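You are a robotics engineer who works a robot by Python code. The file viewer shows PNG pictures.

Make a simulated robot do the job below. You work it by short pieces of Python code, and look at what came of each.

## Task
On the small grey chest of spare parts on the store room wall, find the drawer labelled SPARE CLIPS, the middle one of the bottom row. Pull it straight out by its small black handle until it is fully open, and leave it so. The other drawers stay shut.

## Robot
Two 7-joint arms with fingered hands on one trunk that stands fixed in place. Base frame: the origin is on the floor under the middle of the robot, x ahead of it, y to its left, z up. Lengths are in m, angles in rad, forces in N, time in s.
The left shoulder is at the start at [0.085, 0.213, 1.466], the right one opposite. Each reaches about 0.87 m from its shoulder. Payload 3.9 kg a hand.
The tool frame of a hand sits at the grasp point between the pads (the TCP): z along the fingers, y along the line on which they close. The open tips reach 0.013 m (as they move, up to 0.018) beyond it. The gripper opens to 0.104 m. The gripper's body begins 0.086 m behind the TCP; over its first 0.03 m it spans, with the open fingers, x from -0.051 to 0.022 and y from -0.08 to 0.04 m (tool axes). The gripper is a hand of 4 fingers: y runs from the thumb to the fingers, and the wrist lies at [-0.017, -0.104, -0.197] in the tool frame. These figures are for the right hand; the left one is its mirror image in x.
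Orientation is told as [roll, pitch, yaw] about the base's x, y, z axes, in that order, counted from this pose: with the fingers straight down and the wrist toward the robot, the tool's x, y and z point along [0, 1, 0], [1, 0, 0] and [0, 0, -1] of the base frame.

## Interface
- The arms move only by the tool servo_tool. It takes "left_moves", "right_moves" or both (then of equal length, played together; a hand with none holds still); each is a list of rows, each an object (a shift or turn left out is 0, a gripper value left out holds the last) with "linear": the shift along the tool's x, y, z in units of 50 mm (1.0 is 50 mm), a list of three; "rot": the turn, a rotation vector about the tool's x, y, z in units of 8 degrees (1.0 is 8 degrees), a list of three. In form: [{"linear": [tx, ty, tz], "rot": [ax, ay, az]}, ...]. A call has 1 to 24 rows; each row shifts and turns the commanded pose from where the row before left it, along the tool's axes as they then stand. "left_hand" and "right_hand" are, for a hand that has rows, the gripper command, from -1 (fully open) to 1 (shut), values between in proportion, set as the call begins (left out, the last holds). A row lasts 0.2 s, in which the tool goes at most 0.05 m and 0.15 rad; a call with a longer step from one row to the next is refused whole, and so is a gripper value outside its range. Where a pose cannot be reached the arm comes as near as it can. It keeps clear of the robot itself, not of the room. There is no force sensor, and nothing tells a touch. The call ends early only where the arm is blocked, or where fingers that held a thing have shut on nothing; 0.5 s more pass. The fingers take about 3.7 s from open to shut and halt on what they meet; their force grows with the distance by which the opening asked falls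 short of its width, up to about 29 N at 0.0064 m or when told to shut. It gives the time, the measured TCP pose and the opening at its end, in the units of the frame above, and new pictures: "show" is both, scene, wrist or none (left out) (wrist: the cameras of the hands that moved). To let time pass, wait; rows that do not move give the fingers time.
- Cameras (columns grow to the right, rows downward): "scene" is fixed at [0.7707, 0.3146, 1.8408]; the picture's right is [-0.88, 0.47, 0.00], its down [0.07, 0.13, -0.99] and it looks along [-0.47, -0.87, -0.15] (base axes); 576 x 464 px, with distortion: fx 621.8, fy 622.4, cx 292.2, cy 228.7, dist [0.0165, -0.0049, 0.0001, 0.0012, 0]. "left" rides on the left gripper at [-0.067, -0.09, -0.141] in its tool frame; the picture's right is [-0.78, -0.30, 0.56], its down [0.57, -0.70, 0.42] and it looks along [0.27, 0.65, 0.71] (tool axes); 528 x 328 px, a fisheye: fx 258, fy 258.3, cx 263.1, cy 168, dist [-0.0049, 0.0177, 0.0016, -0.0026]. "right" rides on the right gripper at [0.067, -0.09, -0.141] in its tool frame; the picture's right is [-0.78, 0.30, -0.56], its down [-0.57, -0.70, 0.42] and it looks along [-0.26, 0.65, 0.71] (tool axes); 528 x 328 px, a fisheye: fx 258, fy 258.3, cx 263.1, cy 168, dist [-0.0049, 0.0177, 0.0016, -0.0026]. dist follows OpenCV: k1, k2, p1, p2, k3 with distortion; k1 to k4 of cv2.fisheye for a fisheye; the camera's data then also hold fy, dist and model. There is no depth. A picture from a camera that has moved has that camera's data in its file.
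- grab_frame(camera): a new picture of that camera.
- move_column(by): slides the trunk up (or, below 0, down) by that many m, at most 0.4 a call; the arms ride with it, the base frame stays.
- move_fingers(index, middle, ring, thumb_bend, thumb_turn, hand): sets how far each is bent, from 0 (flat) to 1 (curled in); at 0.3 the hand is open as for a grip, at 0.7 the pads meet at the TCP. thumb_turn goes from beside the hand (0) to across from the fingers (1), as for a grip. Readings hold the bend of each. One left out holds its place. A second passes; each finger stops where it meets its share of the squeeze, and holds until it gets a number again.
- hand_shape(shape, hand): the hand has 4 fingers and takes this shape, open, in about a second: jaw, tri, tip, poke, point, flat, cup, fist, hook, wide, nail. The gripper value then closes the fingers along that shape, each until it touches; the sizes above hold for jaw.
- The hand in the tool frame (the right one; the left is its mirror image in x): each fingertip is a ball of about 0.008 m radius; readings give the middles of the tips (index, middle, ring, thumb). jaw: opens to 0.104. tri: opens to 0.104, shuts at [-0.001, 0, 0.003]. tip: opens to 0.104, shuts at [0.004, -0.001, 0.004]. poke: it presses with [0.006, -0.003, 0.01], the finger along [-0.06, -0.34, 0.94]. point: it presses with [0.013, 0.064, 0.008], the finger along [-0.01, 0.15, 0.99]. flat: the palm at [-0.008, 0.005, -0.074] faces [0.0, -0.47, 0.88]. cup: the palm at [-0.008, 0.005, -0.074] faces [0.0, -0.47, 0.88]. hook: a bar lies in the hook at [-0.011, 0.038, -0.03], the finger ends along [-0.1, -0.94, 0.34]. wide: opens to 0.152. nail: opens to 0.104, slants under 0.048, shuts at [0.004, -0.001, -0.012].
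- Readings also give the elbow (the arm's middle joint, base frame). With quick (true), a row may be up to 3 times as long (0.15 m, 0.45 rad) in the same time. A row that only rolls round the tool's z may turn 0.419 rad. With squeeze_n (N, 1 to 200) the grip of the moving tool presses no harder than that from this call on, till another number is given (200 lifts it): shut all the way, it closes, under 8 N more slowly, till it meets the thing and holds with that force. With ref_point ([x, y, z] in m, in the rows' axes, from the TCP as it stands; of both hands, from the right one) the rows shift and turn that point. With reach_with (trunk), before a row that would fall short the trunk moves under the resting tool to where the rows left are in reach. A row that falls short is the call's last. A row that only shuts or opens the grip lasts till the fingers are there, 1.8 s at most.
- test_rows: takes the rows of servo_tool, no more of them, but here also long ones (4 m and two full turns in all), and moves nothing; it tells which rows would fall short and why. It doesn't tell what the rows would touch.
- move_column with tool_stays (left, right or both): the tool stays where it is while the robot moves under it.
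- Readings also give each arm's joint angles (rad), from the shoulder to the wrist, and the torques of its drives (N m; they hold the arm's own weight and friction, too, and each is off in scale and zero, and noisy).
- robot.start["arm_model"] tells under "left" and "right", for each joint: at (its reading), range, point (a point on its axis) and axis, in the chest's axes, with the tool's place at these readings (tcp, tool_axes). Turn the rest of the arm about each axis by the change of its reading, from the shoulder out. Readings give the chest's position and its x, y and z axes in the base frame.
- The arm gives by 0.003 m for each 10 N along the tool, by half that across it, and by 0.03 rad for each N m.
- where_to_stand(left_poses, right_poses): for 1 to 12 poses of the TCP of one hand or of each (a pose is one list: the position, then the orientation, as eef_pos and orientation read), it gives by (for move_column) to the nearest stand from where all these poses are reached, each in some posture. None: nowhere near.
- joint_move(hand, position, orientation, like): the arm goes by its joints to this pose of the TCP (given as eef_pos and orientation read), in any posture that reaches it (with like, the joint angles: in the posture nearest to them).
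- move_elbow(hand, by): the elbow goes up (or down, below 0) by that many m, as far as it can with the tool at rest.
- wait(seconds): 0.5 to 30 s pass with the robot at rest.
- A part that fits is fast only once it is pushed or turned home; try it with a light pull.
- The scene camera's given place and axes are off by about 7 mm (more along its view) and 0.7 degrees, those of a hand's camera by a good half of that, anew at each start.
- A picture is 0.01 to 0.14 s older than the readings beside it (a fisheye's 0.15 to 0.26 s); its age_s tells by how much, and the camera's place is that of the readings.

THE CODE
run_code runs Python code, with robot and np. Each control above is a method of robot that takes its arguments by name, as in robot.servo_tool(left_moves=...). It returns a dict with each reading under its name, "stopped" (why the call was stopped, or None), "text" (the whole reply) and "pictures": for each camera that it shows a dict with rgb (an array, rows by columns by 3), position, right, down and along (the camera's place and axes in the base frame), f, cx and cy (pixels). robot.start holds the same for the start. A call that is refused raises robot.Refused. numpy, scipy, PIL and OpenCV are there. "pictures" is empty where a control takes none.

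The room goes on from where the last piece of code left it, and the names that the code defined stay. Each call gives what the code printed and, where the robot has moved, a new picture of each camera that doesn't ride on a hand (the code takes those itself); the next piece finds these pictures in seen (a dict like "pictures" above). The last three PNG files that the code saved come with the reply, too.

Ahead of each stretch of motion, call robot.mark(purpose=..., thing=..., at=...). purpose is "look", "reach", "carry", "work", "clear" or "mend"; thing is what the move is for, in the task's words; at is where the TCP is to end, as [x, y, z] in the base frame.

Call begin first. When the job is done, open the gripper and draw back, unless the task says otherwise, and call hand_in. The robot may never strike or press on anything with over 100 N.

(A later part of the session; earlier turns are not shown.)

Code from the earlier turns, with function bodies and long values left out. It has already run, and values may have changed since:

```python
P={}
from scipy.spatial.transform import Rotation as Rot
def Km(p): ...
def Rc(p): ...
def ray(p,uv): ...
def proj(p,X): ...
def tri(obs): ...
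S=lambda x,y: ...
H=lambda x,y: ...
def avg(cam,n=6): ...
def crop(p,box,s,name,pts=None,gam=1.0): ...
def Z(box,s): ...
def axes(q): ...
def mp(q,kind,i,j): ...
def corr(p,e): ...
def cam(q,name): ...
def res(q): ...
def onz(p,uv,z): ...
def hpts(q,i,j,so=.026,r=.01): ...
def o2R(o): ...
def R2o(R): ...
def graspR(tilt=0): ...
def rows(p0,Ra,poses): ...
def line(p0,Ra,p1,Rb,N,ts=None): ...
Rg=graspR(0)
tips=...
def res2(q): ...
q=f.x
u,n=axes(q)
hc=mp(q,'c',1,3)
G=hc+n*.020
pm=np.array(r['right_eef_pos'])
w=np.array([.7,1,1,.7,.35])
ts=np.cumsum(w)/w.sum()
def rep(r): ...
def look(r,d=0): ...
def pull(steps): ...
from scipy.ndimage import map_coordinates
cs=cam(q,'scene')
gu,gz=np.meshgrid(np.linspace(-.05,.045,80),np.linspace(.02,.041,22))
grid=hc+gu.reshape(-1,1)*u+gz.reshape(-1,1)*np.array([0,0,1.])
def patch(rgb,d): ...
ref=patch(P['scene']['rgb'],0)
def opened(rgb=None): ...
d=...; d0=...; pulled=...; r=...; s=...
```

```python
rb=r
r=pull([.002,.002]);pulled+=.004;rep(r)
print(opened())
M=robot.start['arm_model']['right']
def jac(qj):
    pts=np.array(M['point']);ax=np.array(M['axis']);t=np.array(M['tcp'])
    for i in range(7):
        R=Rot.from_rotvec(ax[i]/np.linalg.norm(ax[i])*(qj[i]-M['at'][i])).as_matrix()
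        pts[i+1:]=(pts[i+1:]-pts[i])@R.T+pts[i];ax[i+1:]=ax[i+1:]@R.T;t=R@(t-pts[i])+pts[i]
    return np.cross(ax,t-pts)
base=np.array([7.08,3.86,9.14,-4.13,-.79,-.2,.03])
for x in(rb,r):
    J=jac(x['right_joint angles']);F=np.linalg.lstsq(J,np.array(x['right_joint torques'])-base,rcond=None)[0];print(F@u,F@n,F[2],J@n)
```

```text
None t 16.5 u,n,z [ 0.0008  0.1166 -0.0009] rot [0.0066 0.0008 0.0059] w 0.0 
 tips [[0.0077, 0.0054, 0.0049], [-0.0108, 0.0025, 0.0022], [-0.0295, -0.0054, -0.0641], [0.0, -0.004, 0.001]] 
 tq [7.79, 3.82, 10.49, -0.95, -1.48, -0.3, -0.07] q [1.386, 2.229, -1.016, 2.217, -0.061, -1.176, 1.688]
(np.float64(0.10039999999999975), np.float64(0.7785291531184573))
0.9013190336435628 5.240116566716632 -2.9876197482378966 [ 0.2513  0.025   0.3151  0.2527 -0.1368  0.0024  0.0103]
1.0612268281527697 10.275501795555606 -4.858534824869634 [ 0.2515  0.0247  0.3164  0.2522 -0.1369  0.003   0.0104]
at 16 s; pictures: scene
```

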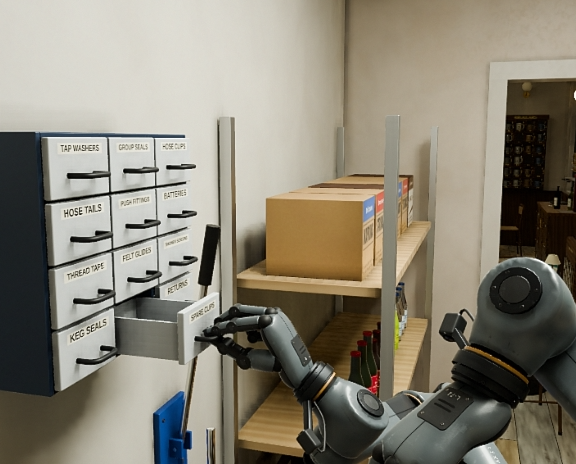

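```python
robot.mark(purpose='clear',thing='handle of the SPARE CLIPS drawer',at=(G+n*(pulled+.09)).tolist())
r=robot.servo_tool(right_moves=[{}],right_hand=0.3);rep(r);print(opened())
if r['right_gripper_width']>.022:
    mv=[{'linear':(Rg.T@n*s/.05).tolist()} for s in(.008,.014,.018,.018,.016,.011,.005)]
    t=robot.test_rows(right_moves=mv)['text'];print(t)
    if 'every row' in t:
        r=robot.servo_tool(right_moves=mv,right_hand=-1);rep(r)
d,s=opened();print(d,s)
ps=avg('scene',3)
pts=np.vstack([hpts(q,i,j)+n*(d if (i,j)==(1,3) else 0) for i in range(3) for j in range(4)])
crop(ps,(20,120,360,420),4,'a.png',proj(cs,pts),.8)
```

```text
None t 18.9 u,n,z [ 0.0007  0.1245 -0.002 ] rot [0.0011 0.0018 0.0036] w 0.0374 
 tips [[0.0092, 0.0259, 0.0038], [-0.0109, 0.0255, 0.0046], [-0.0292, -0.0074, -0.055], [0.0001, -0.027, 0.003]] 
 tq [4.89, 2.51, 7.65, -4.47, -0.23, -0.1, -0.07] q [1.386, 2.232, -1.016, 2.227, -0.063, -1.182, 1.689]
(np.float64(0.10019999999999976), np.float64(0.7730844992473145))
every row is in reach
right fingertips at the last pose, as now bent (base frame): [[0.409, -0.395, 1.604], [0.395, -0.409, 1.604], [0.34, -0.381, 1.571], [0.402, -0.4, 1.551]]
None t 20.6 u,n,z [ 0.0004  0.2141 -0.0012] rot [0.0009 0.0058 0.0047] w 0.0934 
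 tips [[0.012, 0.059, 0.003], [-0.0113, 0.0602, 0.0039], [-0.0292, -0.0074, -0.055], [0.0003, -0.0601, 0.0005]] 
 tq [3.1, 0.86, 5.75, -5.54, -0.33, -0.15, -0.06] q [1.47, 2.339, -0.915, 2.478, 0.119, -1.33, 1.583]
0.10039999999999975 0.851606901540019
at 23 s; pictures: scene, a.png
```

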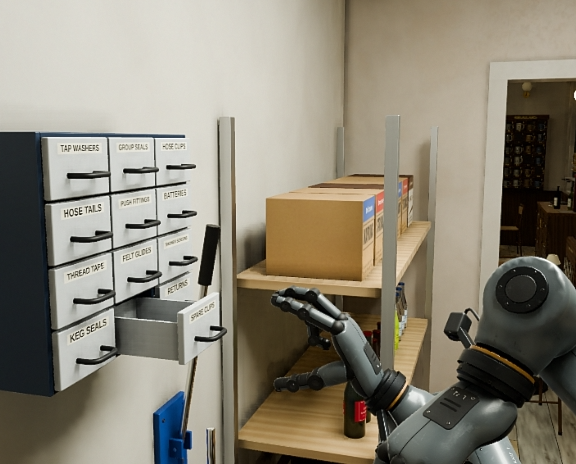

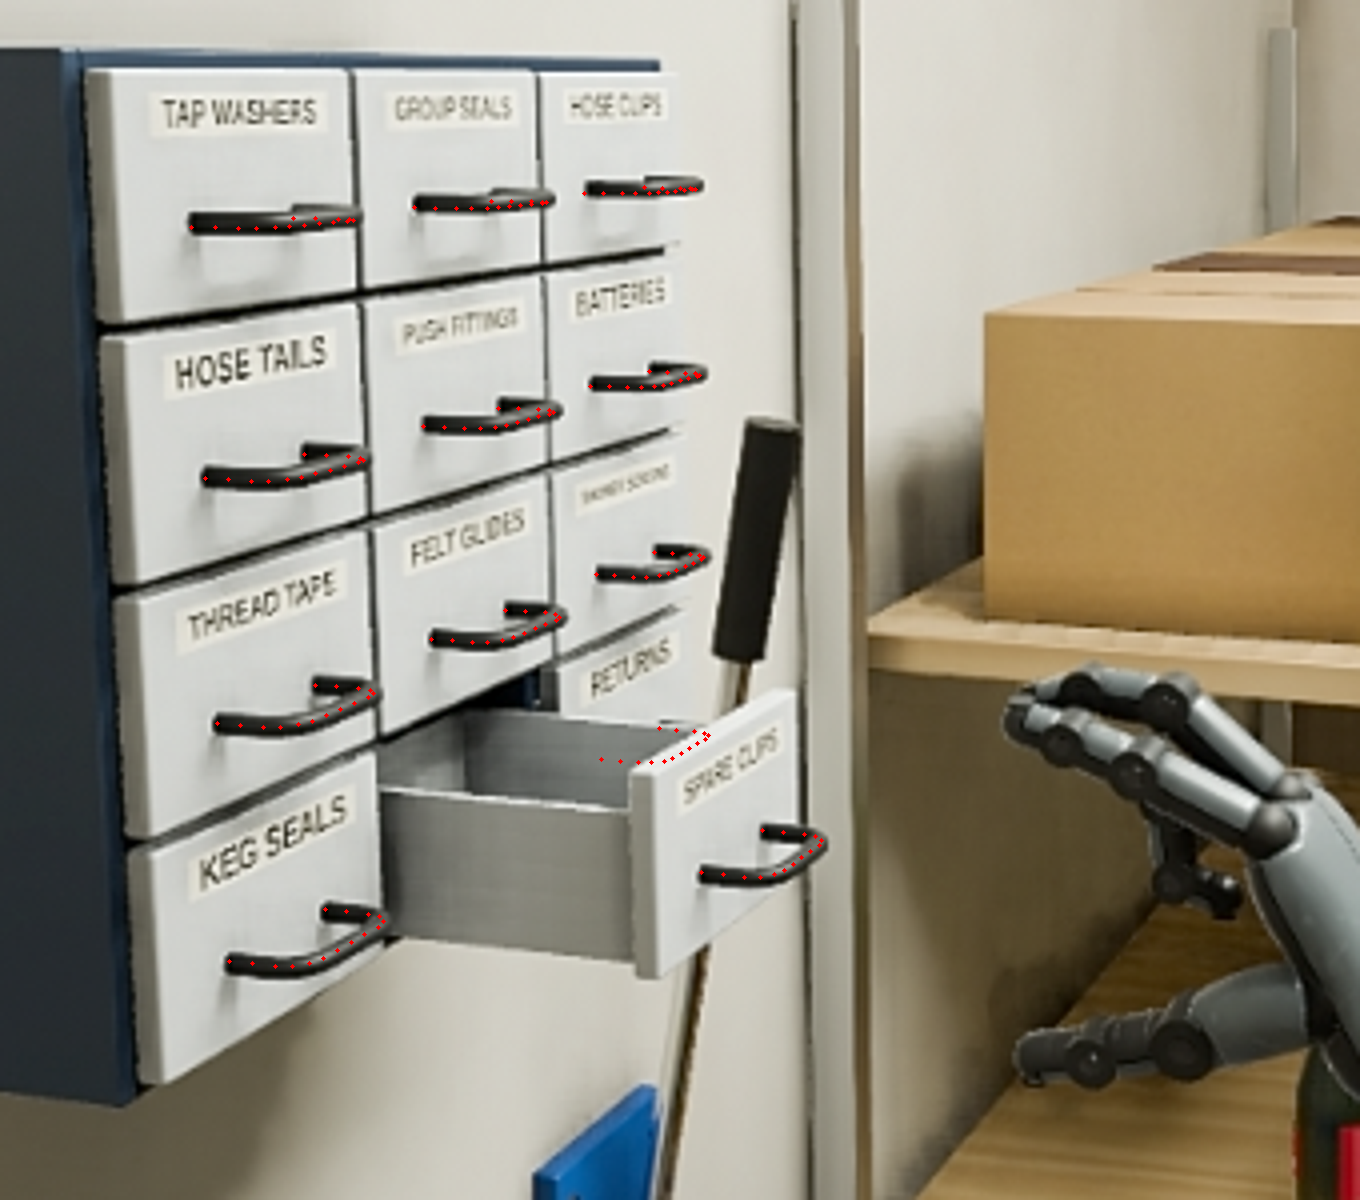

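Request:
hand_in()

```text
Handed in.
```

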